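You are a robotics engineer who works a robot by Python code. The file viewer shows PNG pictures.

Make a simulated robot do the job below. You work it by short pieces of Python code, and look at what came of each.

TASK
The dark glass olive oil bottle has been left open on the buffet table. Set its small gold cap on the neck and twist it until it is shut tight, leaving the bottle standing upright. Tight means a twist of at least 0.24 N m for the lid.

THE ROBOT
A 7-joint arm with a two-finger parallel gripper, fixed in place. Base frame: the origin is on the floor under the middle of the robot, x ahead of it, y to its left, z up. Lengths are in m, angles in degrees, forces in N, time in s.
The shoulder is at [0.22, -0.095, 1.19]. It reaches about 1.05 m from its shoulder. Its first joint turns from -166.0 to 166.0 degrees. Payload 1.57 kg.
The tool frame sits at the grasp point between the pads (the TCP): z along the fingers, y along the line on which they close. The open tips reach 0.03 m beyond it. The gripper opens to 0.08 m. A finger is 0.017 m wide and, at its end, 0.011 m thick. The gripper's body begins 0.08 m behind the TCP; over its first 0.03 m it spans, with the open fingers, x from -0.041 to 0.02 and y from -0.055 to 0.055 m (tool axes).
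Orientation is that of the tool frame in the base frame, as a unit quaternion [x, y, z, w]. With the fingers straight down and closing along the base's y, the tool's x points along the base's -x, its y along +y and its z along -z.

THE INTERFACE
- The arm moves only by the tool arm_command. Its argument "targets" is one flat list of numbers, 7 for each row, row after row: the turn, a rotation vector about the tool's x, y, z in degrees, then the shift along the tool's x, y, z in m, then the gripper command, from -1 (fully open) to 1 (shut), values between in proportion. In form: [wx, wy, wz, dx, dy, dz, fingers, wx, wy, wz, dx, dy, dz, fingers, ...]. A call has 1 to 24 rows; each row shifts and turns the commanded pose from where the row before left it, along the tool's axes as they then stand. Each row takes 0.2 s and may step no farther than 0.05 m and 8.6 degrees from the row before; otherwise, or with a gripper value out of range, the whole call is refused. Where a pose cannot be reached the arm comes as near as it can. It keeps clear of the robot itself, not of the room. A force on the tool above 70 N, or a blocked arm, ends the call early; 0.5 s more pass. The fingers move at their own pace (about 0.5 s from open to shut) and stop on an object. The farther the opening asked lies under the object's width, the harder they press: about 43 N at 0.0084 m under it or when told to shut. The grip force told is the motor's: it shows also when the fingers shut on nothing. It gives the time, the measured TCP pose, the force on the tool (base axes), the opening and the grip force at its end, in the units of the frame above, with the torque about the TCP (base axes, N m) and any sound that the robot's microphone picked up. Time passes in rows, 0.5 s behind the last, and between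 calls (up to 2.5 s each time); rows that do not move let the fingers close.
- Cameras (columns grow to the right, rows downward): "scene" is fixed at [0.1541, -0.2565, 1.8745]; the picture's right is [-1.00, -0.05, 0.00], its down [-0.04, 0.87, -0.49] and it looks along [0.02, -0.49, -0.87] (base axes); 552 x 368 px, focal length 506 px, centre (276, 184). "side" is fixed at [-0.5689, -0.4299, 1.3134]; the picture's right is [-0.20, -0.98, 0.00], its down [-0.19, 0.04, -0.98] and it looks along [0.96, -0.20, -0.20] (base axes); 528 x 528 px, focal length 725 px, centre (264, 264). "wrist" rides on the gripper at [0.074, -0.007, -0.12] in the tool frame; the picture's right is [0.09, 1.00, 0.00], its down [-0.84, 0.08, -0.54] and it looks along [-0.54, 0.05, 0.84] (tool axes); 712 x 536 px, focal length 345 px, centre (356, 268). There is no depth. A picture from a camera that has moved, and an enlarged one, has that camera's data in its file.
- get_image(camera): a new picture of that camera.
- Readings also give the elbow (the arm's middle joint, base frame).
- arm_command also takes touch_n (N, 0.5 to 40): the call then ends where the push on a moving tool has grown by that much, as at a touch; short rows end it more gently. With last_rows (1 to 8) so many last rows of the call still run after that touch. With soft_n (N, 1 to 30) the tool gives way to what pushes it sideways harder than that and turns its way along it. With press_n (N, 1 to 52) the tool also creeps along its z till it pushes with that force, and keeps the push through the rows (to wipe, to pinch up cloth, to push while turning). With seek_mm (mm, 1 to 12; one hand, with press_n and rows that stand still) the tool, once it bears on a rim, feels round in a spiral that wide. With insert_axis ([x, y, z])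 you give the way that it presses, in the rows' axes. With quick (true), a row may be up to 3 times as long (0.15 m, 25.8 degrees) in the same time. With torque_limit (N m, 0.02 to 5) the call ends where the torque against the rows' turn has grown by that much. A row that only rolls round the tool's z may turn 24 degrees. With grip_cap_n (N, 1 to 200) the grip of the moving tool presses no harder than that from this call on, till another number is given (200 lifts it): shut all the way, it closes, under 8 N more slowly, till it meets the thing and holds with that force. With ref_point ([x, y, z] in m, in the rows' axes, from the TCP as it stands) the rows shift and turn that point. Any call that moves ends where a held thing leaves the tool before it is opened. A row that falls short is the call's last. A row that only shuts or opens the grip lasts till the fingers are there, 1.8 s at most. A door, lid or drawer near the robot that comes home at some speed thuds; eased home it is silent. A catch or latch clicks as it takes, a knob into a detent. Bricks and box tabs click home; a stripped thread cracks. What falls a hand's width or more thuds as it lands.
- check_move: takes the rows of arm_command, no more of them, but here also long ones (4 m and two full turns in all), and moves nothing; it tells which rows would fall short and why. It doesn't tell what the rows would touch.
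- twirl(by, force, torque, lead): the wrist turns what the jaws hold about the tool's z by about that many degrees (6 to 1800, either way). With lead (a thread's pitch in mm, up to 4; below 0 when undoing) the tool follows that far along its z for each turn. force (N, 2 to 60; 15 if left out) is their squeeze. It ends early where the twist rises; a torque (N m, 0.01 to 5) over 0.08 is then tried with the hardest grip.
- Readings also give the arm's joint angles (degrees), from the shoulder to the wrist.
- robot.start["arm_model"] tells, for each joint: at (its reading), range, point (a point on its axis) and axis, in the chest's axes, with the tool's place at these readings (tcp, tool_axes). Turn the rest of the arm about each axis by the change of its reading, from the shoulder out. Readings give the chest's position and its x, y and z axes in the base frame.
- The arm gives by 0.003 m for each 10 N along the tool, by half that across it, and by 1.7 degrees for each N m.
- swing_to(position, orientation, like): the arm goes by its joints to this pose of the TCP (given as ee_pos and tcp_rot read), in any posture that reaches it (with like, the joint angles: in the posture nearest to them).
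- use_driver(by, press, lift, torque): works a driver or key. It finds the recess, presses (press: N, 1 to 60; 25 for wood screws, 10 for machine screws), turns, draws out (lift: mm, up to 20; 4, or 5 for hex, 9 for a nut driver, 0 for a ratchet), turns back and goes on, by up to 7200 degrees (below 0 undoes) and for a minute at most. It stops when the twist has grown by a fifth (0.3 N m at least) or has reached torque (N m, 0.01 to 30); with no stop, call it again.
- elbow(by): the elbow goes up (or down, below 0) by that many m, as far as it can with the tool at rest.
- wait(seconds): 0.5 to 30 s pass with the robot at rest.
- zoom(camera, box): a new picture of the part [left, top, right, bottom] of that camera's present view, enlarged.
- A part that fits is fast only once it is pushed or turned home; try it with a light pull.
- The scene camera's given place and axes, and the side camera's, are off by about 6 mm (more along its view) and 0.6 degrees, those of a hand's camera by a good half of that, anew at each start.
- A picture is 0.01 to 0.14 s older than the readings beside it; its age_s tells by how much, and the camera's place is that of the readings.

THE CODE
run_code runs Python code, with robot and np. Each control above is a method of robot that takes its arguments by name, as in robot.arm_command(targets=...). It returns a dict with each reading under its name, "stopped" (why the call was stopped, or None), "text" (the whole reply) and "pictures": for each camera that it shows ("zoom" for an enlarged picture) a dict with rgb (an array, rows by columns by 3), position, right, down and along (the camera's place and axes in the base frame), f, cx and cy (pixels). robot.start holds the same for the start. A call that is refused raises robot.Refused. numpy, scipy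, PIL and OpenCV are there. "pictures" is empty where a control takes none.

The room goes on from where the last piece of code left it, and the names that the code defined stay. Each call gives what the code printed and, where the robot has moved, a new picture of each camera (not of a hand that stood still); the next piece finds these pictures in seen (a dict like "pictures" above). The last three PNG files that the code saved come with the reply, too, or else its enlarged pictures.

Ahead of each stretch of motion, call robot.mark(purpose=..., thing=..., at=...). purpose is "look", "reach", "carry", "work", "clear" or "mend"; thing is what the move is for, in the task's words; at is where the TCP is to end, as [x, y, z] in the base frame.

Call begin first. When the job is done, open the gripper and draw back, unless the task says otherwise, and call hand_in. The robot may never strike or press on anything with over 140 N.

Request:
begin()

```text
The code runs in /workdir/runs/start0.
time: 0.0
ee_pos: [-0.0943, -0.4296, 1.2362]
tcp_rot: [-0.001, 1.0, 0.0, 0.0]
contact_force: [0.5, -0.1, -0.3]
wrist_torque: [0.05, -0.02, 0.0]
width: 0.08
grasp_force: 0.1
joint angles: [18.0, -35.3, -90.4, 111.0, -62.4, 86.4, -121.0]
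elbow: [-0.0332, -0.056, 1.5457]
chest position: [0.2208, -0.0005, 1.1902]
chest axes: [[1.0, 0.0002, -0.0003], [-0.0002, 1.0, 0.0009], [0.0003, -0.0009, 1.0]]
at 0 s; pictures: scene, wrist, side
```

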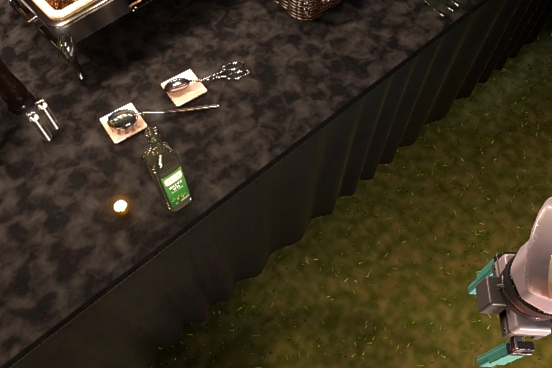

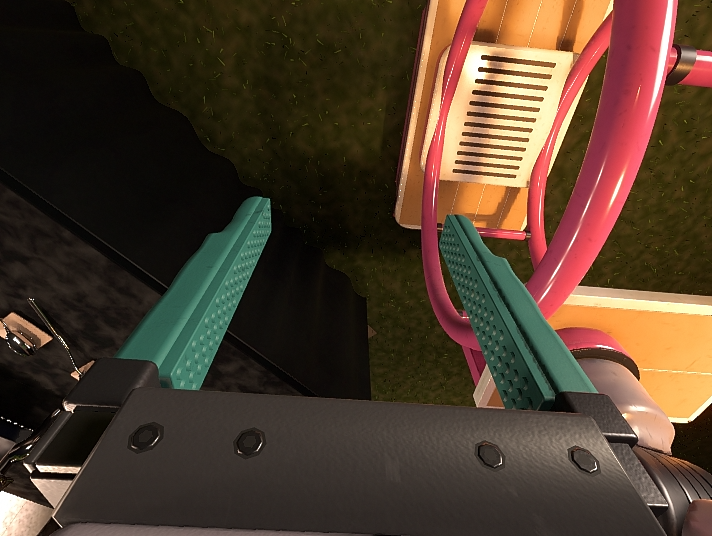

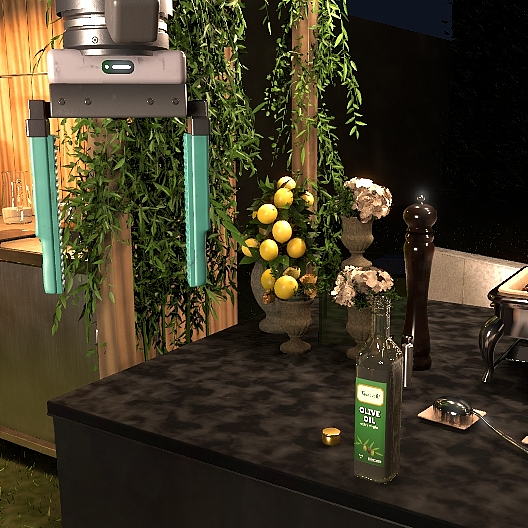

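```python
import json
print({k:v for k,v in robot.start.items() if k not in('pictures',)})
for c,p in robot.start['pictures'].items():
    print(c,{k:v for k,v in p.items() if k!='rgb'})
z1=robot.zoom(camera='scene',box=[95,115,215,225])
z2=robot.zoom(camera='side',box=[290,280,450,500])
for z in (z1,z2):
    print({k:v for k,v in z['pictures']['zoom'].items() if k!='rgb'}, z['pictures']['zoom']['rgb'].shape)
```

```text
{'stopped': None, 'text': 'time: 0.0\nee_pos: [-0.0943, -0.4296, 1.2362]\ntcp_rot: [-0.001, 1.0, 0.0, 0.0]\ncontact_force: [0.5, -0.1, -0.3]\nwrist_torque: [0.05, -0.02, 0.0]\nwidth: 0.08\ngrasp_force: 0.1\njoint angles: [18.0, -35.3, -90.4, 111.0, -62.4, 86.4, -121.0]\nelbow: [-0.0332, -0.056, 1.5457]\nchest position: [0.2208, -0.0005, 1.1902]\nchest axes: [[1.0, 0.0002, -0.0003], [-0.0002, 1.0, 0.0009], [0.0003, -0.0009, 1.0]]', 'time': 0.0, 'ee_pos': [-0.0943, -0.4296, 1.2362], 'tcp_rot': [-0.001, 1.0, 0.0, 0.0], 'contact_force': [0.5, -0.1, -0.3], 'wrist_torque': [0.05, -0.02, 0.0], 'width': 0.08, 'grasp_force': 0.1, 'joint angles': [18.0, -35.3, -90.4, 111.0, -62.4, 86.4, -121.0], 'elbow': [-0.0332, -0.056, 1.5457], 'chest position': [0.2208, -0.0005, 1.1902], 'chest axes': [[1.0, 0.0002, -0.0003], [-0.0002, 1.0, 0.0009], [0.0003, -0.0009, 1.0]], 'arm_model': {'at': [18.03, -35.3, -90.38, 110.95, -62.43, 86.44, -120.97], 'range': [[-164.0, 164.0], [-84.0, 118.0], [-147.0, 147.0], [2.0, 147.0], [-164.0, 164.0], [-164.0, 164.0], [-172.0, 172.0]], 'point': [[-0.0003, -0.0941, -0.1494], [-0.0003, -0.0939, 0.0006], [-0.072, -0.0705, 0.107], [-0.252, -0.0544, 0.355], [-0.2894, -0.1786, 0.3496], [-0.3149, -0.4277, 0.2724], [-0.315, -0.4279, 0.2024]], 'axis': [[0.0003, -0.0009, -1.0], [0.3095, 0.9509, -0.0008], [-0.5498, 0.1796, 0.8158], [0.7738, -0.2584,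 0.5783], [-0.0973, -0.9507, -0.2946], [0.7419, -0.4473, -0.4995], [-0.0005, -0.0022, -1.0]], 'slides': [False, False, False, False, False, False, False], 'tcp': [-0.315, -0.4282, 0.0474], 'tool_axes': [[-1.0, 0.0007, 0.0005], [0.0007, 1.0, -0.0022], [-0.0005, -0.0022, -1.0]]}}
scene {'position': array([ 0.1541, -0.2565,  1.8745]), 'right': array([-0.9988, -0.048 ,  0.    ]), 'down': array([-0.0418,  0.8694, -0.4923]), 'along': array([ 0.0237, -0.4917, -0.8704]), 'f': 505.5, 'cx': 276.0, 'cy': 184.0, 'age_s': 0.077}
wrist {'position': array([-0.1686, -0.4363,  1.3551]), 'right': array([-9.200e-02,  9.958e-01,  4.000e-04]), 'down': array([0.8378, 0.0772, 0.5404]), 'along': array([ 0.5381,  0.0501, -0.8414]), 'f': 345.3, 'cx': 356.0, 'cy': 268.0, 'age_s': 0.083}
side {'position': array([-0.5689, -0.4299,  1.3134]), 'right': array([-0.1996, -0.9799,  0.    ]), 'down': array([-0.1936,  0.0394, -0.9803]), 'along': array([ 0.9606, -0.1956, -0.1975]), 'f': 725.3, 'cx': 264.0, 'cy': 264.0, 'age_s': 0.077}
{'position': array([ 0.1541, -0.2565,  1.8745]), 'right': array([-0.9988, -0.048 ,  0.    ]), 'down': array([-0.0418,  0.8694, -0.4923]), 'along': array([ 0.0237, -0.4917, -0.8704]), 'f': 1691.2, 'cx': 680.8, 'cy': 230.8, 'age_s': 0.077} (368, 552, 3)
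{'position': array([-0.5689, -0.4299,  1.3134]), 'right': array([-0.1996, -0.9799,  0.    ]), 'down': array([-0.1936,  0.0394, -0.9803]), 'along': array([ 0.9606, -0.1956, -0.1975]), 'f': 1740.8, 'cx': 9.6, 'cy': -38.4, 'age_s': 0.077} (528, 528, 3)
at 0 s; pictures: 002_zoom.png, 003_zoom.png
```

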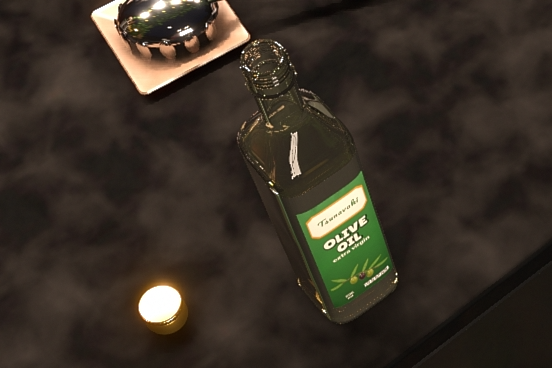

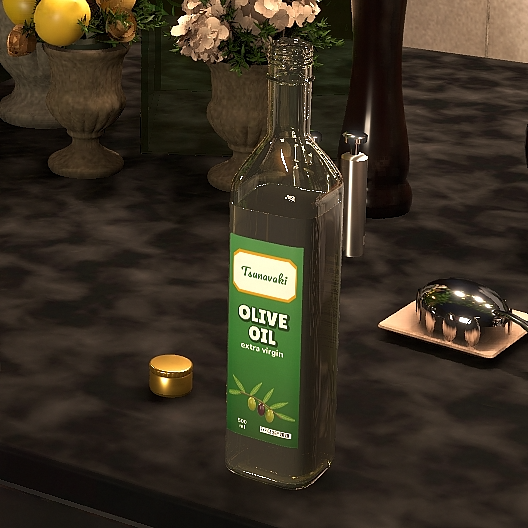

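```python
from PIL import Image
def Z(cam,box):
    return robot.zoom(camera=cam,box=box)['pictures']['zoom']
a=Z('scene',[98,191,144,222]); b=Z('scene',[129,118,175,149])
c=Z('side',[310,415,354,459]); d=Z('side',[360,288,404,332])
def gam(x,g=0.6): return (255*(x/255.)**g).astype(np.uint8)
Image.fromarray(np.vstack([gam(a['rgb']),gam(b['rgb'])])).save('s1.png')
Image.fromarray(np.hstack([gam(c['rgb']),gam(d['rgb'])])).save('s2.png')
for z in (a,b,c,d): print(z['f'],z['cx'],z['cy'],z['rgb'].shape)
```

```text
6001.2 2116.0 -83.1 (368, 552, 3)
6001.2 1748.0 783.5 (368, 552, 3)
8704.0 -552.0 -1812.0 (528, 528, 3)
8704.0 -1152.0 -288.0 (528, 528, 3)
at 0 s; pictures: s1.png, s2.png
```

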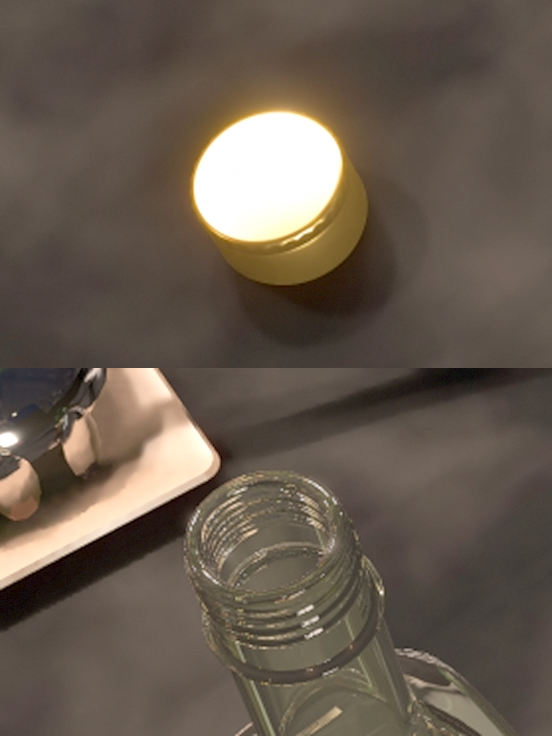

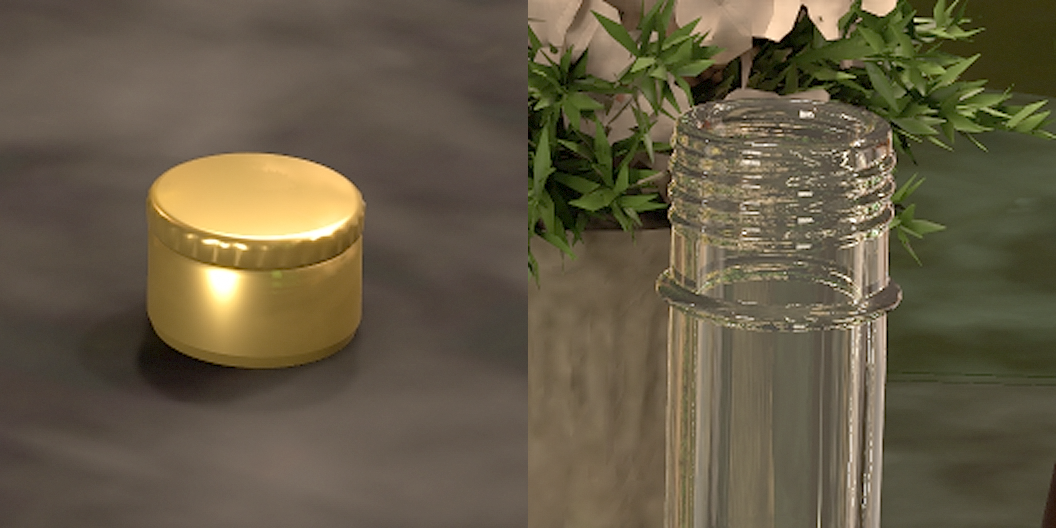

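```python
def ray(p,u,v):
    d=np.array(p['along'])+np.array(p['right'])*(u-p['cx'])/p['f']+np.array(p['down'])*(v-p['cy'])/p['f']
    return np.array(p['position']),d/np.linalg.norm(d)
def tri(rs):
    A=np.zeros((3,3));B=np.zeros(3)
    for o,d in rs:
        M=np.eye(3)-np.outer(d,d);A+=M;B+=M@o
    x=np.linalg.solve(A,B)
    return x,[np.linalg.norm(np.cross(x-o,d)) for o,d in rs]
def proj(p,x):
    r=np.array(x)-p['position'];z=r@p['along']
    return np.stack([p['cx']+p['f']*(r@p['right'])/z,p['cy']+p['f']*(r@p['down'])/z],-1)
def onz(p,u,v,z):
    o,d=ray(p,u,v);return o+d*(z-o[2])/d[2]
cap,e=tri([ray(a,268,179),ray(c,256,197)]);print(cap,e)
neck,e=tri([ray(b,267,535-368),ray(d,783-528,124)]);print(neck,e)
print('cap dia',215/8704*((cap-c['position'])@c['along']),'neck dia',218/8704*((neck-c['position'])@c['along']))
for h in (0.018,0.02,0.022): print(h,proj(c,cap-[0,0,h]))
S=z1['pictures']['zoom'];D=z2['pictures']['zoom']
print('bottle base',proj(D,[neck[0],neck[1],cap[2]-0.02]),proj(S,[neck[0],neck[1],cap[2]-0.02]))
sc=robot.start['pictures']['scene'];sd=robot.start['pictures']['side']
for uv in [(0,367),(250,178),(480,10)]: print(onz(sc,*uv,cap[2]-0.02))
print('label', tri([ray(S,297,215),ray(D,230,233)]),tri([ray(S,361,172),ray(D,304,249)]))
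print('mill',tri([ray(sc,16,100),ray(sd,417,362)]))
```

```text
[ 0.55605226 -0.78457994  0.78492516] [np.float64(0.007344384243711124), np.float64(0.007344384243711018)]
[ 0.42958761 -0.81897221  1.05185588] [np.float64(0.007237205876316526), np.float64(0.007237205876316804)]
cap dia 0.030984758646520137 neck dia 0.02722256688344535
0.018 [299.14409292 291.07633577]
0.02 [298.87691152 303.97785516]
0.022 [298.60989782 316.8712773 ]
bottle base [286.57830673 462.46948   ] [344.74802961 292.70646645]
[ 0.74020359 -0.41601692  0.76492516]
[ 0.25108504 -0.89762466  0.76492516]
[-0.42366684 -1.53923095  0.76492516]
label (array([ 0.42741047, -0.78148734,  0.93066935]), [np.float64(0.007031769303556758), np.float64(0.007031769303556919)]) (array([ 0.39102207, -0.81640857,  0.93063918]), [np.float64(0.006401984417516977), np.float64(0.0064019844175171)])
mill (array([ 0.91472341, -1.09976778,  0.7697513 ]), [np.float64(0.010781578852196898), np.float64(0.01078157885219681)])
at 0 s; pictures: none, as the robot has not moved
```

```python
from scipy.spatial.transform import Rotation as Rot, Slerp
from scipy.interpolate import CubicSpline, PchipInterpolator
def Rdown(head):
    h=np.radians(head);x=np.array([np.cos(h),np.sin(h),0]);z=np.array([0,0,-1.]);return Rot.from_matrix(np.stack([x,np.cross(z,x),z],1))
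cur=robot.start
def pose(r=None):
    r=r or cur;return np.array(r['ee_pos']),Rot.from_quat(r['tcp_rot'])
def rows(P,Rs,G,p0=None,R0=None):
    if p0 is None:p0,R0=pose()
    out=[]
    G=np.broadcast_to(G,len(P))
    for p,R,g in zip(P,Rs,G):
        out+=list((R0.inv()*R).as_rotvec(degrees=True))+list(R0.inv().apply(np.array(p)-p0))+[float(g)]
        p0,R0=np.array(p),R
    return [float(x) for x in out]
def show(r):
    print(r['text']); print('stopped:',r['stopped'])
for h in (240,270,285,300):
    t=rows([[0.556,-0.785,1.13],[0.556,-0.785,0.795],[0.54,-0.79,1.12],[0.43,-0.819,1.12],[0.43,-0.819,1.06]],[Rdown(h)]*5,-1)
    r=robot.check_move(targets=t);print(h,r['text'],[k for k in r])
e1=Z('scene',[456,245,552,368]);e2=Z('side',[10,90,230,310])
w0=robot.start['pictures']['wrist']
```

```text
240 every row is in reach ['stopped', 'text', 'every row is in reach', 'pictures']
270 every row is in reach ['stopped', 'text', 'every row is in reach', 'pictures']
285 would fall short: row 1, 2, 3, 4, 5 (row 1: joint 7 at its end (1 is at the shoulder); short by 0.038 m and 5.0 degrees; another posture of the arm reaches the last pose) ['stopped', 'text', 'would fall short', 'pictures']
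300 would fall short: row 1, 2, 3, 4, 5 (row 1: joint 7 at its end (1 is at the shoulder); short by 0.094 m and 15.0 degrees; another posture of the arm reaches the last pose) ['stopped', 'text', 'would fall short', 'pictures']
at 0 s; pictures: scene, wrist, side, 012_zoom.png, 013_zoom.png
```

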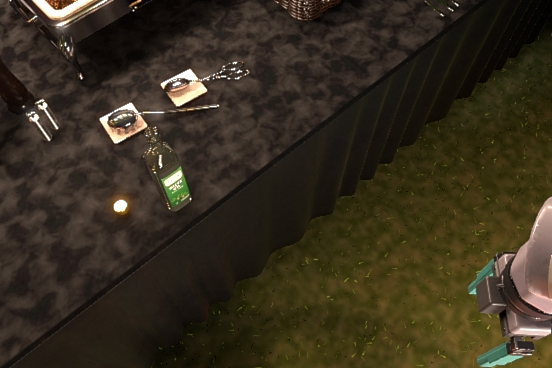

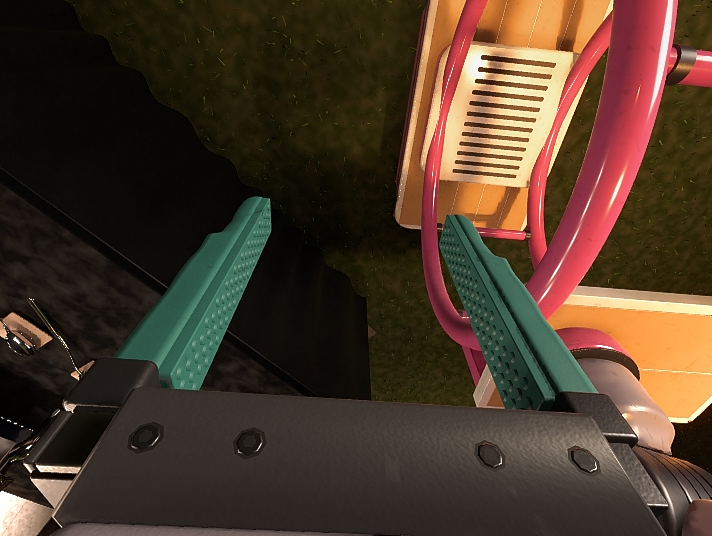

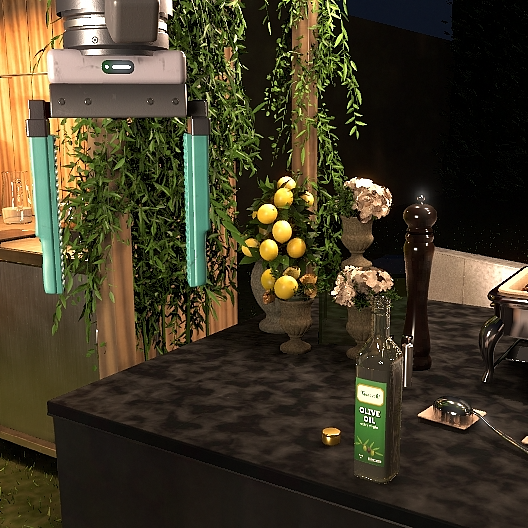

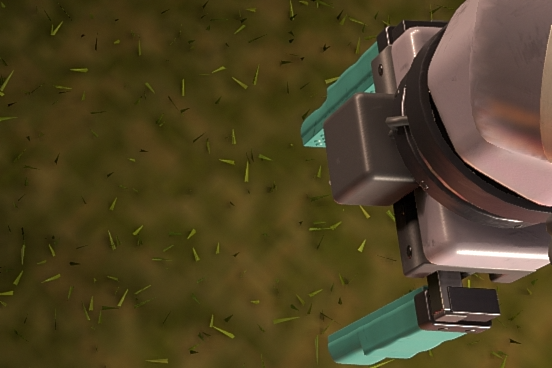

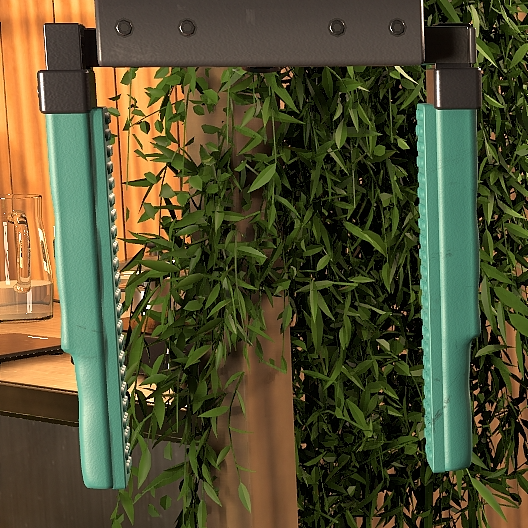

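```python
def ease(n,r=0.3):
    t=(np.arange(n*20)+.5)/(n*20);v=np.minimum(1,np.minimum(t,1-t)/r);v=np.sin(v*np.pi/2)
    s=np.cumsum(v);return (s/s[-1])[19::20]
def bez(C,s):
    from math import comb
    C=np.array(C,float);k=len(C)-1;t=np.linspace(0,1,600)[:,None]
    B=sum(comb(k,i)*(1-t)**(k-i)*t**i*C[i] for i in range(k+1))
    L=np.r_[0,np.cumsum(np.linalg.norm(np.diff(B,axis=0),axis=1))]
    return np.stack([np.interp(s*L[-1],L,B[:,j]) for j in range(3)],1)
def slerp(R0,R1,s): 
    f=Slerp([0,1],Rot.concatenate([R0,R1]));return [f(min(1,x)) for x in s]
def gw(w): return 1-2*w/0.08
p0,R0=pose();goal=np.array([0.556,-0.785,0.865]);s=ease(24,0.2)
P=bez([p0,[0.28,-0.58,1.24],[0.556,-0.76,1.22],goal],s)
t=rows(P,slerp(R0,Rdown(260),s),-1+(gw(0.056)+1)*np.clip((s-0.5)/0.25,0,1))
print(np.linalg.norm(np.array(t).reshape(-1,7)[:,3:6],axis=1).max(),np.c_[P,np.linalg.norm(P[:,:2]-neck[:2],axis=1)][12:].round(3))
ck=robot.check_move(targets=t);print(ck['text'])
if 'every row' in ck['text']:
    robot.mark(purpose='reach',thing='gold cap',at=goal.tolist())
    cur=robot.arm_command(targets=t);show(cur)
```

```text
0.04597879090081147 [[ 0.367 -0.652  1.187  0.178]
 [ 0.404 -0.674  1.169  0.148]
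 [ 0.438 -0.695  1.148  0.125]
 [ 0.47  -0.715  1.121  0.112]
 [ 0.497 -0.733  1.088  0.109]
 [ 0.519 -0.749  1.051  0.114]
 [ 0.536 -0.762  1.011  0.12 ]
 [ 0.547 -0.772  0.968  0.126]
 [ 0.553 -0.779  0.927  0.13 ]
 [ 0.555 -0.783  0.894  0.131]
 [ 0.556 -0.784  0.872  0.131]
 [ 0.556 -0.785  0.865  0.131]]
every row is in reach
time: 6.0
ee_pos: [0.5546, -0.7882, 0.8666]
tcp_rot: [-0.641, 0.767, 0.001, -0.002]
contact_force: [-0.2, -0.1, 0.3]
wrist_torque: [0.0, -0.03, 0.0]
width: 0.0568
grasp_force: 0.0
joint angles: [-95.9, -83.1, -124.9, 51.9, -84.5, 80.6, -142.6]
elbow: [0.2988, -0.5246, 1.2176]
joints allow a turn about the tool's z of: [320.0, -30.0]
chest position: [0.2219, -0.0028, 1.1898]
chest axes: [[1.0, 0.0, -0.0008], [0.0, 1.0, 0.0022], [0.0008, -0.0022, 1.0]]
stopped: None
at 6 s; pictures: scene, wrist, side
```

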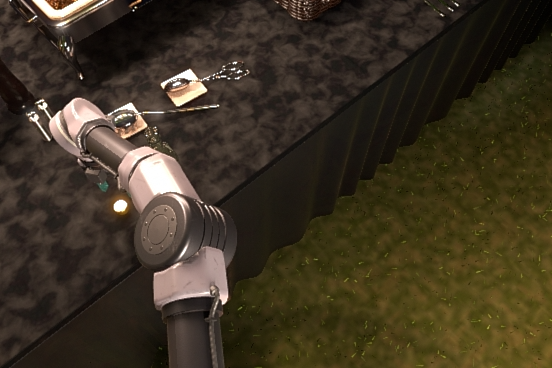

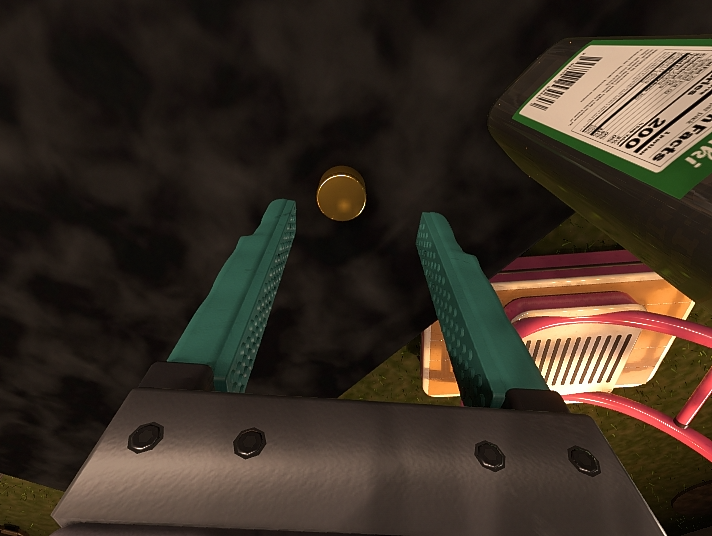

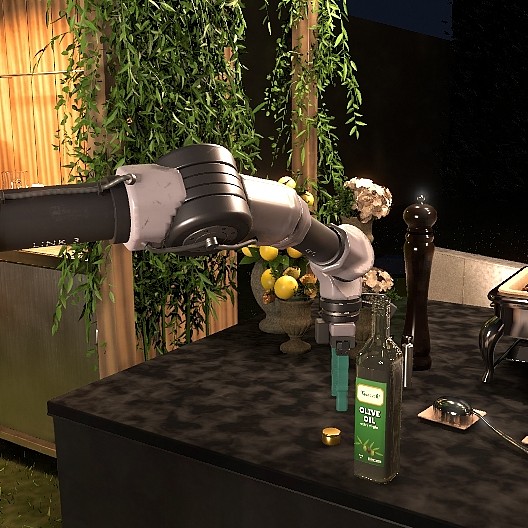

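```python
cur1=cur
w1=Z('wrist',[260,130,460,280]);s1=Z('side',[300,375,375,450]);c1=Z('scene',[75,165,150,215])
for n,z in (('a',w1),('b',s1),('c',c1)):
    Image.fromarray(gam(z['rgb'])).save(n+'.png');print({k:v for k,v in z.items() if k!='rgb'})
p,R=pose()
for sy in(-1,1):
  for sx in (-1,1):
    x=p+R.apply([sx*.0085,sy*cur['width']/2,0.03]);print(sx,sy,proj(w1,x),proj(s1,x),proj(c1,x))
```

```text
{'position': array([ 0.5479, -0.8601,  0.9864]), 'right': array([-0.9961,  0.088 ,  0.0026]), 'down': array([0.0755, 0.8381, 0.5403]), 'along': array([ 0.0453,  0.5384, -0.8414]), 'f': 1229.4, 'cx': 341.8, 'cy': 492.3, 'age_s': 0.082}
{'position': array([-0.5689, -0.4299,  1.3134]), 'right': array([-0.1996, -0.9799,  0.    ]), 'down': array([-0.1936,  0.0394, -0.9803]), 'along': array([ 0.9606, -0.1956, -0.1975]), 'f': 5106.4, 'cx': -253.4, 'cy': -781.4, 'age_s': 0.077}
{'position': array([ 0.1541, -0.2565,  1.8745]), 'right': array([-0.9988, -0.048 ,  0.    ]), 'down': array([-0.0418,  0.8694, -0.4923]), 'along': array([ 0.0237, -0.4917, -0.8704]), 'f': 3720.7, 'cx': 1479.4, 'cy': 139.8, 'age_s': 0.109}
-1 -1 [125.10047353 380.73395882] [219.73557579 144.07588926] [198.65187093 246.51413999]
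1 -1 [124.46813653 264.3224893 ] [287.86101734 143.38874994] [219.48305512 200.33156477]
-1 1 [535.28610307 413.83514874] [246.78017298 232.68091083] [367.98695076 282.14541098]
1 1 [557.91078149 301.24348748] [318.01953622 231.935539  ] [387.76188591 235.46147384]
at 6 s; pictures: a.png, b.png, c.png
```

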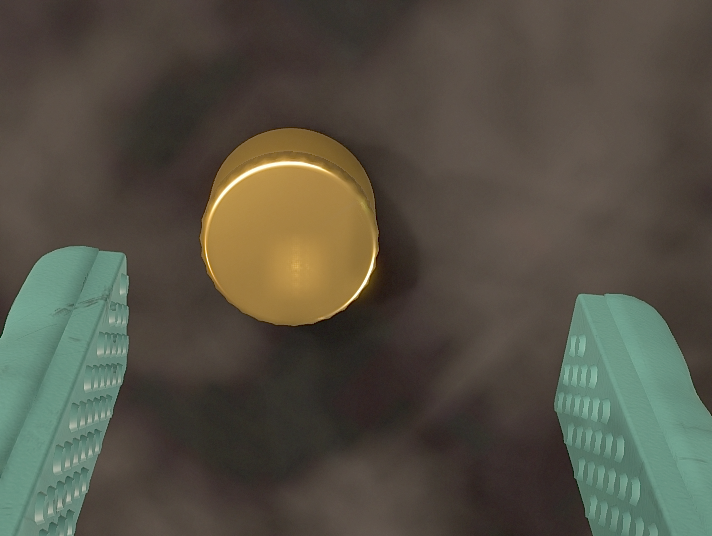

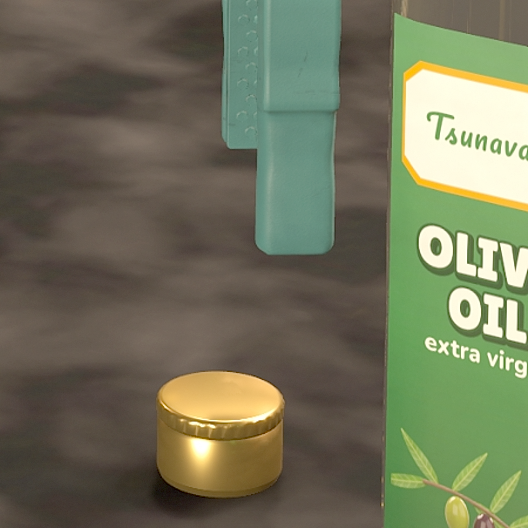

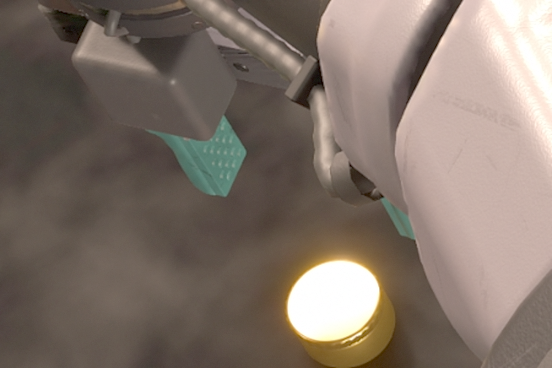

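```python
from scipy.optimize import least_squares
def corr(p,x,Rt=None):
    dp,dr=x[:3],x[3:]
    if Rt is not None: dp,dr=Rt.apply(dp),Rt.apply(dr)
    Q=Rot.from_rotvec(dr);q=dict(p);q['position']=p['position']+dp
    for k in('right','down','along'):q[k]=Q.apply(p[k])
    return q
st=robot.start
F=[('w',w1,cur1,1,-1,0,126,253),('w',w1,cur1,-1,-1,0,126,368),('w',w1,cur1,1,1,0,578,294),('w',w1,cur1,-1,1,0,555,408),
('s',s1,cur1,-1,-1,0,226,149),('s',s1,cur1,-1,1,1,256,255),('s',s1,cur1,1,1,1,333,254),
('s',e2,st,1,1,0,127,488),('s',e2,st,1,-1,0,433,472),('s',e2,st,-1,-1,0,425,456),
('c',c1,cur1,-1,-1,0,226,196),('c',c1,cur1,1,-1,0,246,152),('c',c1,cur1,-1,1,0,400,235),('c',e1,st,-1,-1,0,302,146),('c',e1,st,-1,1,0,329,336)]
O=[('w',w1,cur1,0,290,241),('s',c,st,0,256,197),('c',a,st,0,268,179),('c',b,st,1,267,167),('s',d,st,1,255,124)]
def cam(x,k,p,r):
    return corr(p,x[0:6],pose(r)[1]) if k=='w' else corr(p,x[6:12]) if k=='s' else corr(p,x[12:18])
def res(x):
    out=[]
    for k,p,r,sx,sy,o,u,v in F:
        q=cam(x,k,p,r);pp,R=pose(r);X=pp+R.apply([sx*.0085,sy*(r['width']/2+x[18]+o*0.009),0.03+x[19]])
        out+=list((proj(q,X)-[u,v])/q['f']*np.linalg.norm(X-q['position'])/(0.0003 if k=='w' else 0.0008))
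    for k,p,r,i,u,v in O:
        q=cam(x,k,p,r);X=x[20+3*i:23+3*i]
        out+=list((proj(q,X)-[u,v])/q['f']*np.linalg.norm(X-q['position'])/0.0005)
    return np.r_[out,x[:20]/np.r_[[.0035]*3,[.006]*3,[.007]*3,[.0105]*3,[.007]*3,[.0105]*3,.002,.001]]
sol=least_squares(res,np.r_[np.zeros(20),cap,neck],x_scale=0.001);X=sol.x
np.set_printoptions(suppress=True,precision=4)
print(X[:18].reshape(3,6),X[18:20],X[20:23],X[23:26]);print(sol.fun.round(1))
print(np.sqrt(np.diag(np.linalg.inv(sol.jac.T@sol.jac)))[20:])
q=cam(X,'w',w1,cur1);print('dia w',177/q['f']*((X[20:23]-q['position'])@q['along']))
q=cam(X,'s',c,st);print('dia s',217/q['f']*((X[20:23]-q['position'])@q['along']))
```

```text
[[-0.0014 -0.0012  0.0009  0.0026 -0.0034 -0.0042]
 [-0.0031  0.0063  0.0025 -0.0001 -0.0006 -0.0029]
 [ 0.0048 -0.0003 -0.0069  0.008  -0.0008  0.0086]] [ 0.001  -0.0002] [ 0.5652 -0.7789  0.7788] [ 0.4372 -0.8136  1.0484]
[ 0.  -0.4  0.1  1.   0.3 -0.4 -0.5 -0.5 -0.1 -0.5  1.  -0.4 -0.7 -0.4
 -0.3 -0.7 -0.2 -0.1  0.4  0.9 -0.1  0.9  0.3  0.   0.4  0.5  0.4 -0.3
 -0.5  0.2  0.1  0.6 -0.   0.7 -0.3 -0.8  0.  -0.  -0.   0.  -0.4 -0.3
  0.3  0.4 -0.6 -0.7 -0.4  0.9  0.4 -0.  -0.1 -0.3  0.7 -0.  -1.   0.8
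 -0.1  0.8  0.5 -0.2]
[0.0005 0.0004 0.0012 0.0015 0.0012 0.0015]
dia w 0.031321766885390255
dia s 0.031617573578570105
at 6 s; pictures: none, as the robot has not moved
```

```python
cap=X[20:23].copy();neck=X[23:26].copy()
p0,R0=pose();goal=np.array([cap[0],cap[1],0.7935]);s=ease(7,0.4)
P=bez([p0,[goal[0],goal[1],0.85],[goal[0],goal[1],0.83],goal],s)
robot.mark(purpose='reach',thing='gold cap',at=goal.tolist())
cur=robot.arm_command(targets=rows(P,slerp(R0,Rdown(260),s),gw(0.056)));show(cur)
cur2=cur
w2=Z('wrist',[260,130,460,280]);s2=Z('side',[308,410,354,456]);c2=Z('scene',[90,180,150,220])
for n,z in (('a',w2),('b',s2),('c',c2)):
    Image.fromarray(gam(z['rgb'])).save(n+'.png')
```

```text
time: 7.9
ee_pos: [0.5652, -0.7782, 0.793]
tcp_rot: [-0.643, 0.766, -0.001, 0.004]
contact_force: [0.6, 0.4, -0.5]
wrist_torque: [0.0, -0.02, 0.01]
width: 0.0568
grasp_force: 0.1
joint angles: [-104.2, -83.5, -146.6, 48.4, -58.5, 66.5, -144.9]
elbow: [0.3506, -0.512, 1.2065]
joints allow a turn about the tool's z of: [310.0, -20.0]
chest position: [0.222, -0.0028, 1.1897]
chest axes: [[1.0, 0.0, -0.0008], [0.0, 1.0, 0.0022], [0.0008, -0.0022, 1.0]]
stopped: None
at 8 s; pictures: scene, wrist, side, a.png, b.png, c.png
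```

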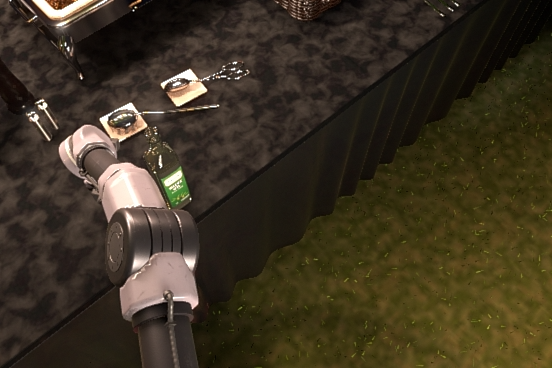

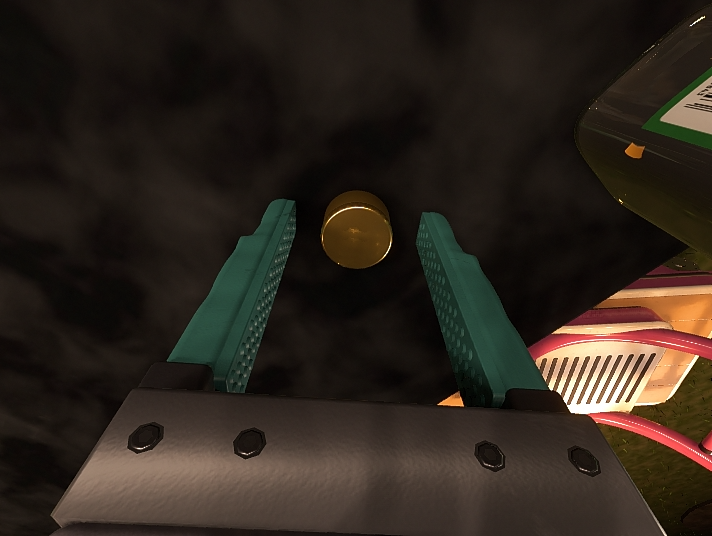

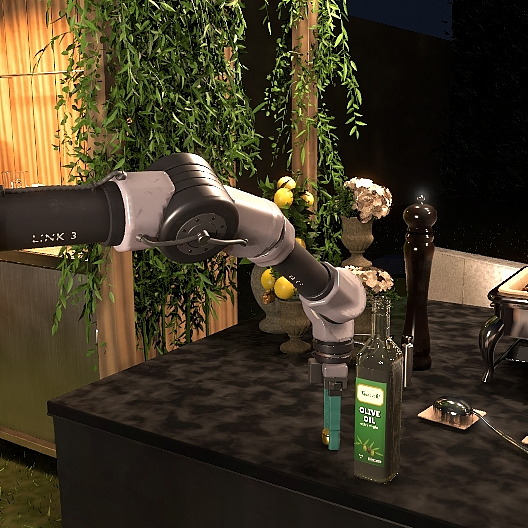

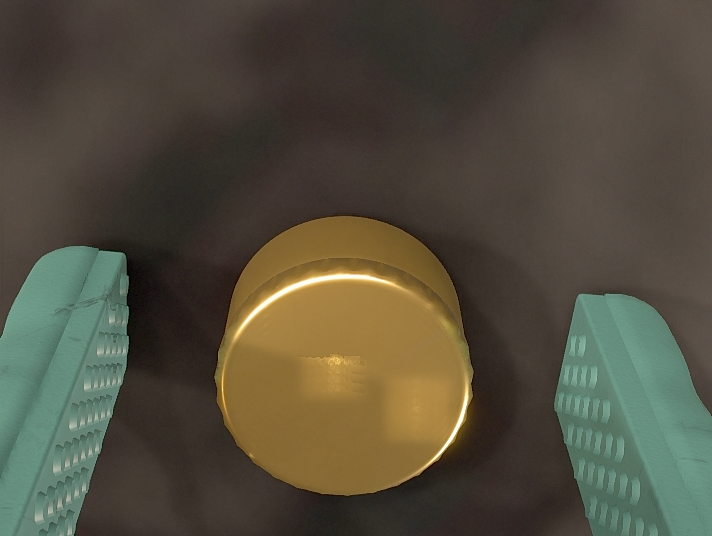

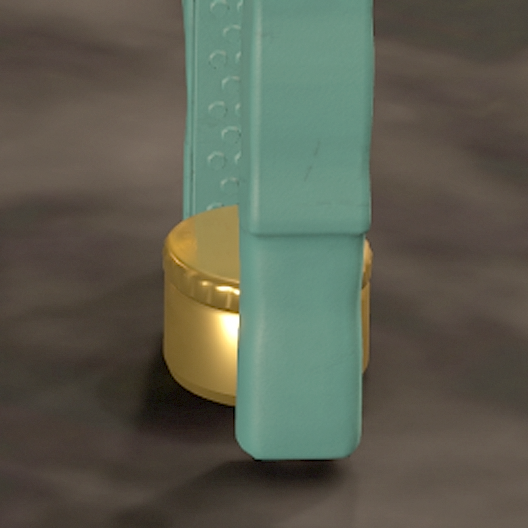

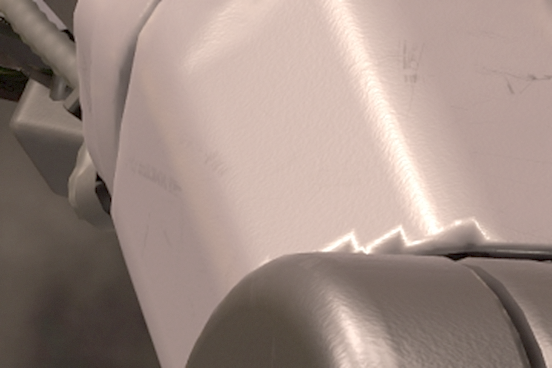

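```python
import cv2
F+=[('s',s2,cur2,-1,1,1,236,460),('s',s2,cur2,1,1,1,361,459)]
O+=[('w',w2,cur2,0,344,384)]
sol=least_squares(res,X,x_scale=0.001);X=sol.x;print(X[18:],sol.fun.round(1))
cap=X[20:23].copy();neck=X[23:26].copy()
p,R=pose();print('cap top in tool',R.inv().apply(cap-p))
def circ(im,q,C,r,col=(0,255,0),R=None):
    t=np.linspace(0,2*np.pi,60);v=np.c_[np.cos(t),np.sin(t),0*t]*r
    if R is not None:v=R.apply(v)
    for u in proj(q,C+v):cv2.circle(im,(int(round(u[0])),int(round(u[1]))),1,col,-1)
im=gam(w2['rgb']).copy();q=cam(X,'w',w2,cur2)
circ(im,q,cap,0.015);circ(im,q,cap-[0,0,0.02],0.0155,(255,0,0))
Image.fromarray(im).save('a.png')
```

```text
[ 0.0009 -0.0002  0.5652 -0.7786  0.7792  0.4372 -0.8141  1.0479] [-0.  -0.5  0.   1.   0.3 -0.4 -0.5 -0.5  0.1 -0.2  1.3 -0.3 -0.3 -0.4
 -0.4 -0.4 -0.2 -0.3  0.4  0.8 -0.   0.9  0.4 -0.   0.4  0.4  0.4 -0.3
 -0.5  0.1  0.4 -0.  -1.6 -0.2  0.1  1.1  0.2  0.6 -0.4 -0.6  0.  -0.1
 -0.1  0.   0.  -0.5 -0.3 -0.3  0.4  0.4 -1.  -0.7 -0.3  1.   0.2  0.4
 -0.2 -0.5  0.6 -0.2 -0.9  0.9 -0.1  0.8  0.5 -0.2]
cap top in tool [0.0004 0.     0.0138]
at 8 s; pictures: a.png
```

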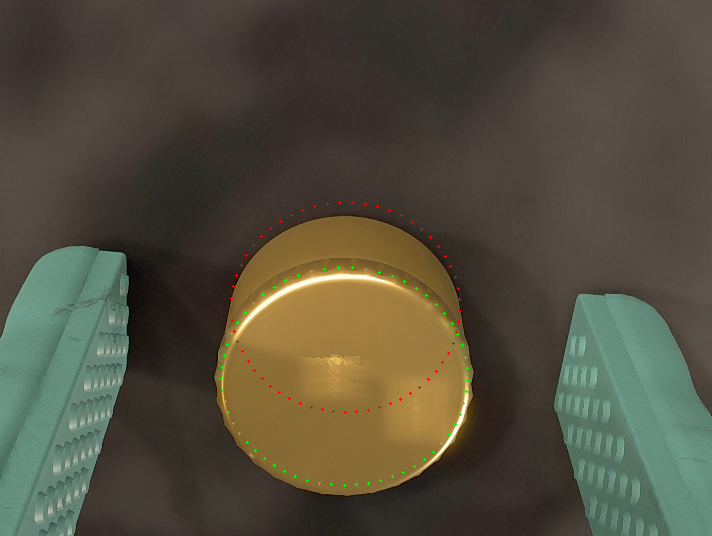

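```python
robot.mark(purpose='reach',thing='gold cap',at=cur['ee_pos'])
cur=robot.arm_command(targets=[0,0,0,0,0,0,1]);show(cur)
if 0.026<cur['width']<0.034:
    p0,R0=pose();goal=np.array([neck[0],neck[1],1.102]);s=ease(17,0.3)
    P=bez([p0,p0+[0,0,0.2],[p0[0]+0.01,p0[1],1.16],[goal[0]+0.02,goal[1]+0.005,1.165],goal],s)
    t=rows(P,slerp(R0,Rdown(260),s),1)
    print(np.c_[P,np.linalg.norm(P[:,:2]-neck[:2],axis=1)].round(3))
    ck=robot.check_move(targets=t);print(ck['text'])
    if 'every row' in ck['text']:
        robot.mark(purpose='carry',thing='gold cap',at=goal.tolist())
        cur=robot.arm_command(targets=t);show(cur);cur3=cur
        w3=Z('wrist',[260,130,460,280]);s3=Z('side',[350,255,414,319]);c3=Z('scene',[115,100,190,150])
        for n,z in (('a',w3),('b',s3),('c',c3)):
            Image.fromarray(gam(z['rgb'])).save(n+'.png')
```

```text
time: 9.3
ee_pos: [0.5653, -0.7782, 0.7931]
tcp_rot: [-0.643, 0.766, -0.002, 0.0]
contact_force: [-0.4, 0.2, 0.9]
mean force: [0.06, -0.07, -0.2]
wrist_torque: [-0.01, 0.0, 0.03]
width: 0.0316
grasp_force: 42.8
joint angles: [-104.1, -83.3, -146.7, 48.9, -58.8, 66.0, -144.3]
elbow: [0.3495, -0.5106, 1.2071]
joints allow a turn about the tool's z of: [310.0, -20.0]
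chest position: [0.222, -0.0028, 1.1897]
chest axes: [[1.0, 0.0, -0.0008], [0.0, 1.0, 0.0022], [0.0008, -0.0022, 1.0]]
stopped: None
[[ 0.565 -0.778  0.798  0.133]
 [ 0.565 -0.778  0.813  0.133]
 [ 0.565 -0.778  0.835  0.133]
 [ 0.565 -0.778  0.864  0.133]
 [ 0.565 -0.778  0.896  0.133]
 [ 0.564 -0.779  0.929  0.132]
 [ 0.563 -0.779  0.962  0.13 ]
 [ 0.56  -0.78   0.995  0.127]
 [ 0.555 -0.782  1.027  0.122]
 [ 0.548 -0.784  1.059  0.114]
 [ 0.536 -0.788  1.089  0.102]
 [ 0.518 -0.793  1.116  0.083]
 [ 0.492 -0.8    1.133  0.056]
 [ 0.464 -0.807  1.132  0.028]
 [ 0.447 -0.812  1.119  0.01 ]
 [ 0.439 -0.814  1.107  0.002]
 [ 0.437 -0.814  1.102  0.   ]]
every row is in reach
time: 13.9
ee_pos: [0.4382, -0.8137, 1.101]
tcp_rot: [-0.643, 0.766, 0.001, 0.002]
contact_force: [-0.4, -0.2, 0.7]
wrist_torque: [0.03, 0.0, -0.02]
width: 0.0316
grasp_force: 43.2
joint angles: [-84.6, -63.5, -123.2, 56.2, -78.6, 97.0, -160.2]
elbow: [0.2167, -0.4953, 1.3644]
joints allow a turn about the tool's z of: [330.0, -10.0]
chest position: [0.2218, -0.0028, 1.1898]
chest axes: [[1.0, 0.0, -0.0007], [0.0, 1.0, 0.0022], [0.0007, -0.0022, 1.0]]
stopped: None
at 14 s; pictures: scene, wrist, side, a.png, b.png, c.png
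```

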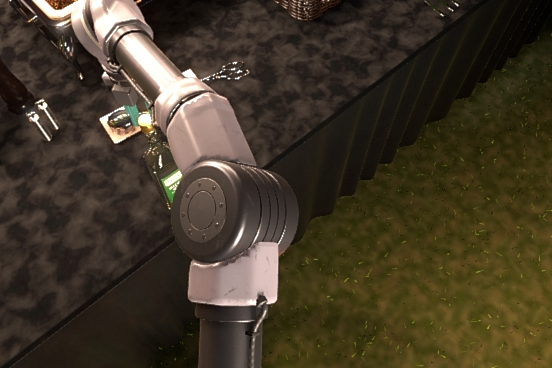

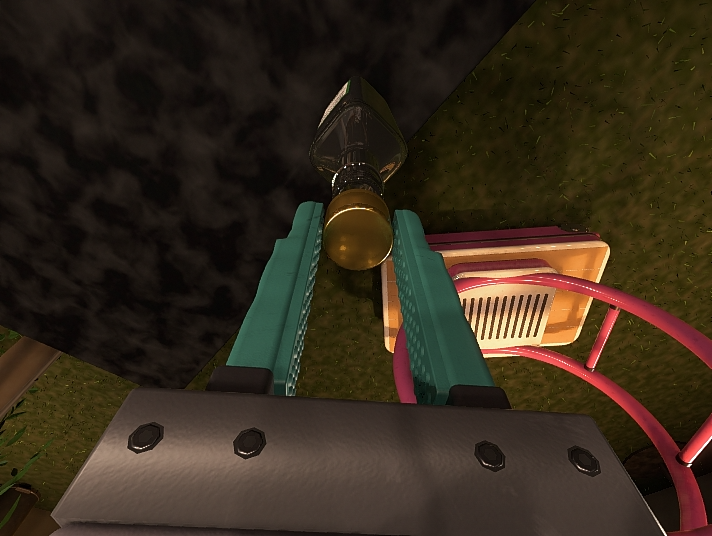

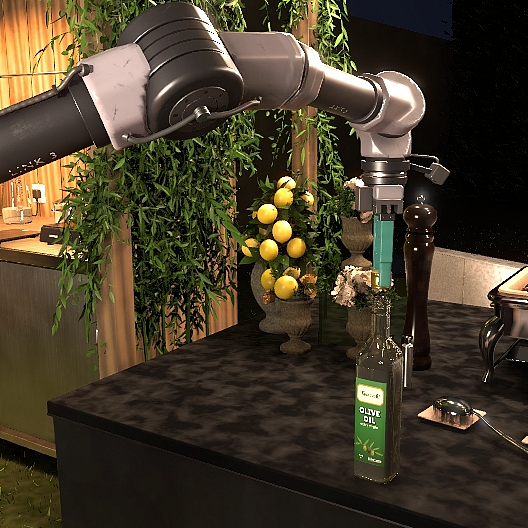

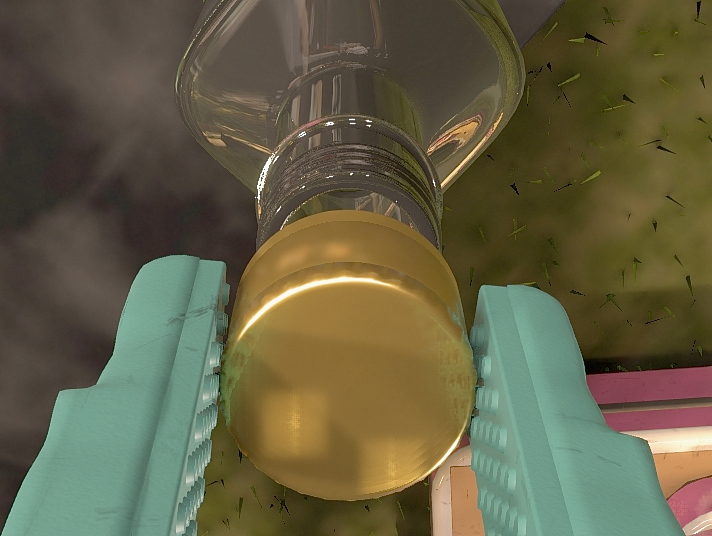

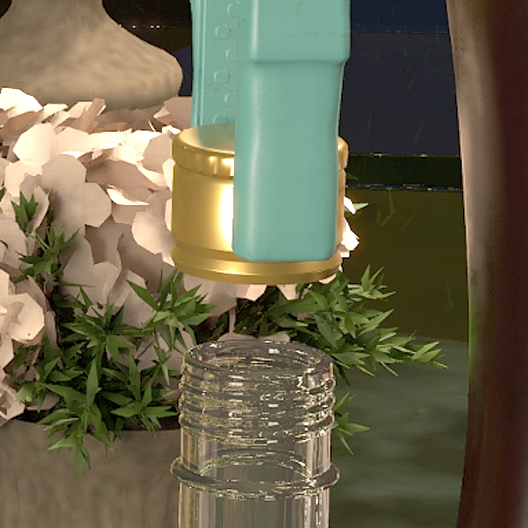

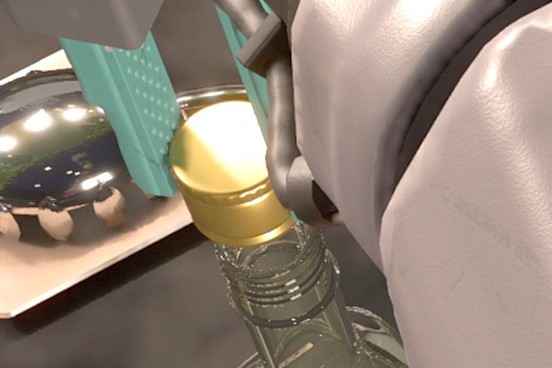

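```python
p,R=pose()
w3b=Z('wrist',[300,140,420,230]);
ims=[]
for k,z in (('w',w3b),('s',s3),('c',c3)):
    q=cam(X,k,z,cur3);im=gam(z['rgb']).copy()
    circ(im,q,neck,0.0136);circ(im,q,neck-[0,0,0.022],0.0152,(0,255,255))
    circ(im,q,p+R.apply([-0.0007,0,0.035]),0.0155,(255,0,0),R)
    circ(im,q,p+R.apply([-0.0007,0,0.0145]),0.0155,(255,0,255),R)
    Image.fromarray(im).save(k+'.png')
print(p+R.apply([-0.0007,0,0.035]),neck,R.apply([0,0,1]))
```

```text
[ 0.4384 -0.8129  1.066 ] [ 0.4372 -0.8141  1.0479] [ 0.0018  0.0041 -1.    ]
at 14 s; pictures: w.png, s.png, c.png
```

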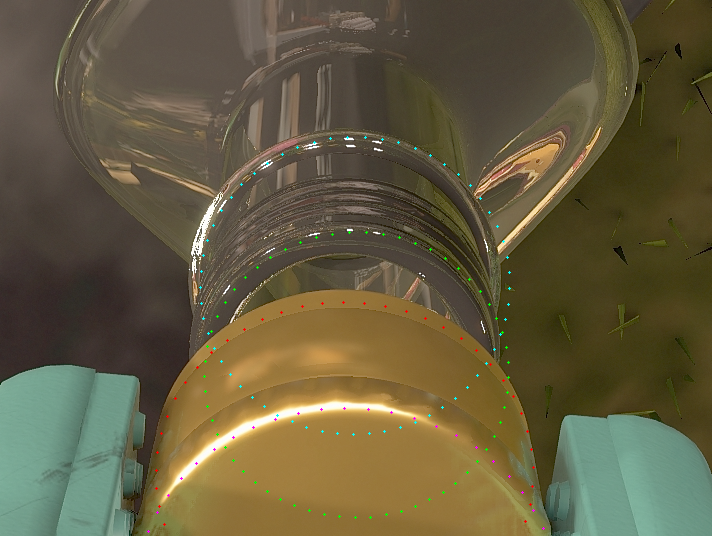

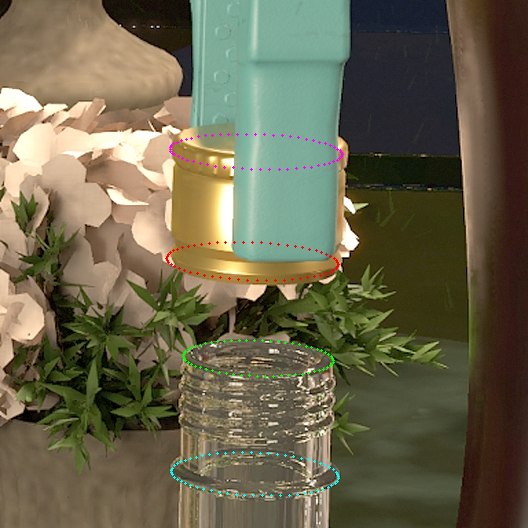

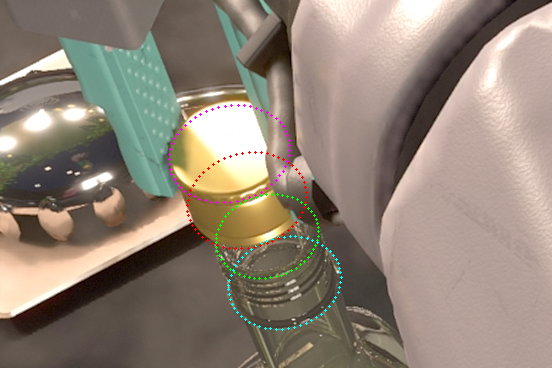

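```python
ref_side=Z('side',[335,370,425,490])
nx,ny=0.4383,-0.8145
zs=[1.098,1.094,1.090,1.087,1.0845]+list(np.arange(1.0825,1.0615,-0.0015))
P=[[nx,ny,z] for z in zs]
robot.mark(purpose='carry',thing='gold cap',at=[nx,ny,1.067])
cur=robot.arm_command(targets=rows(P,[Rdown(260)]*len(P),1),touch_n=4);show(cur)
def look():
    w=Z('wrist',[260,130,460,280]);s=Z('side',[350,270,414,334]);l=Z('side',[335,370,425,490])
    Image.fromarray(gam(w['rgb'])).save('a.png');Image.fromarray(np.hstack([gam(s['rgb']),gam(ref_side['rgb'])[:,100:430],gam(l['rgb'])[:,100:430]])).save('b.png')
    return w,s,l
L=look()
```

```text
time: 17.9
ee_pos: [0.4361, -0.8138, 1.0675]
tcp_rot: [-0.643, 0.766, -0.001, 0.0]
contact_force: [0.3, -0.1, -0.7]
wrist_torque: [0.01, -0.05, 0.01]
width: 0.0316
grasp_force: 43.2
joint angles: [-83.8, -65.6, -122.9, 58.5, -79.2, 93.0, -157.2]
elbow: [0.209, -0.5033, 1.3497]
joints allow a turn about the tool's z of: [330.0, -10.0]
chest position: [0.2218, -0.0028, 1.1898]
chest axes: [[1.0, 0.0, -0.0007], [0.0, 1.0, 0.0022], [0.0007, -0.0022, 1.0]]
stopped in row 18: the force on the tool changed by as much as was asked; the commanded pose now lies on the row's line, as far along as the tool got
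stopped: stopped in row 18: the force on the tool changed by as much as was asked; the commanded pose now lies on the row's line, as far along as the tool got
at 18 s; pictures: scene, wrist, side, a.png, b.png
```

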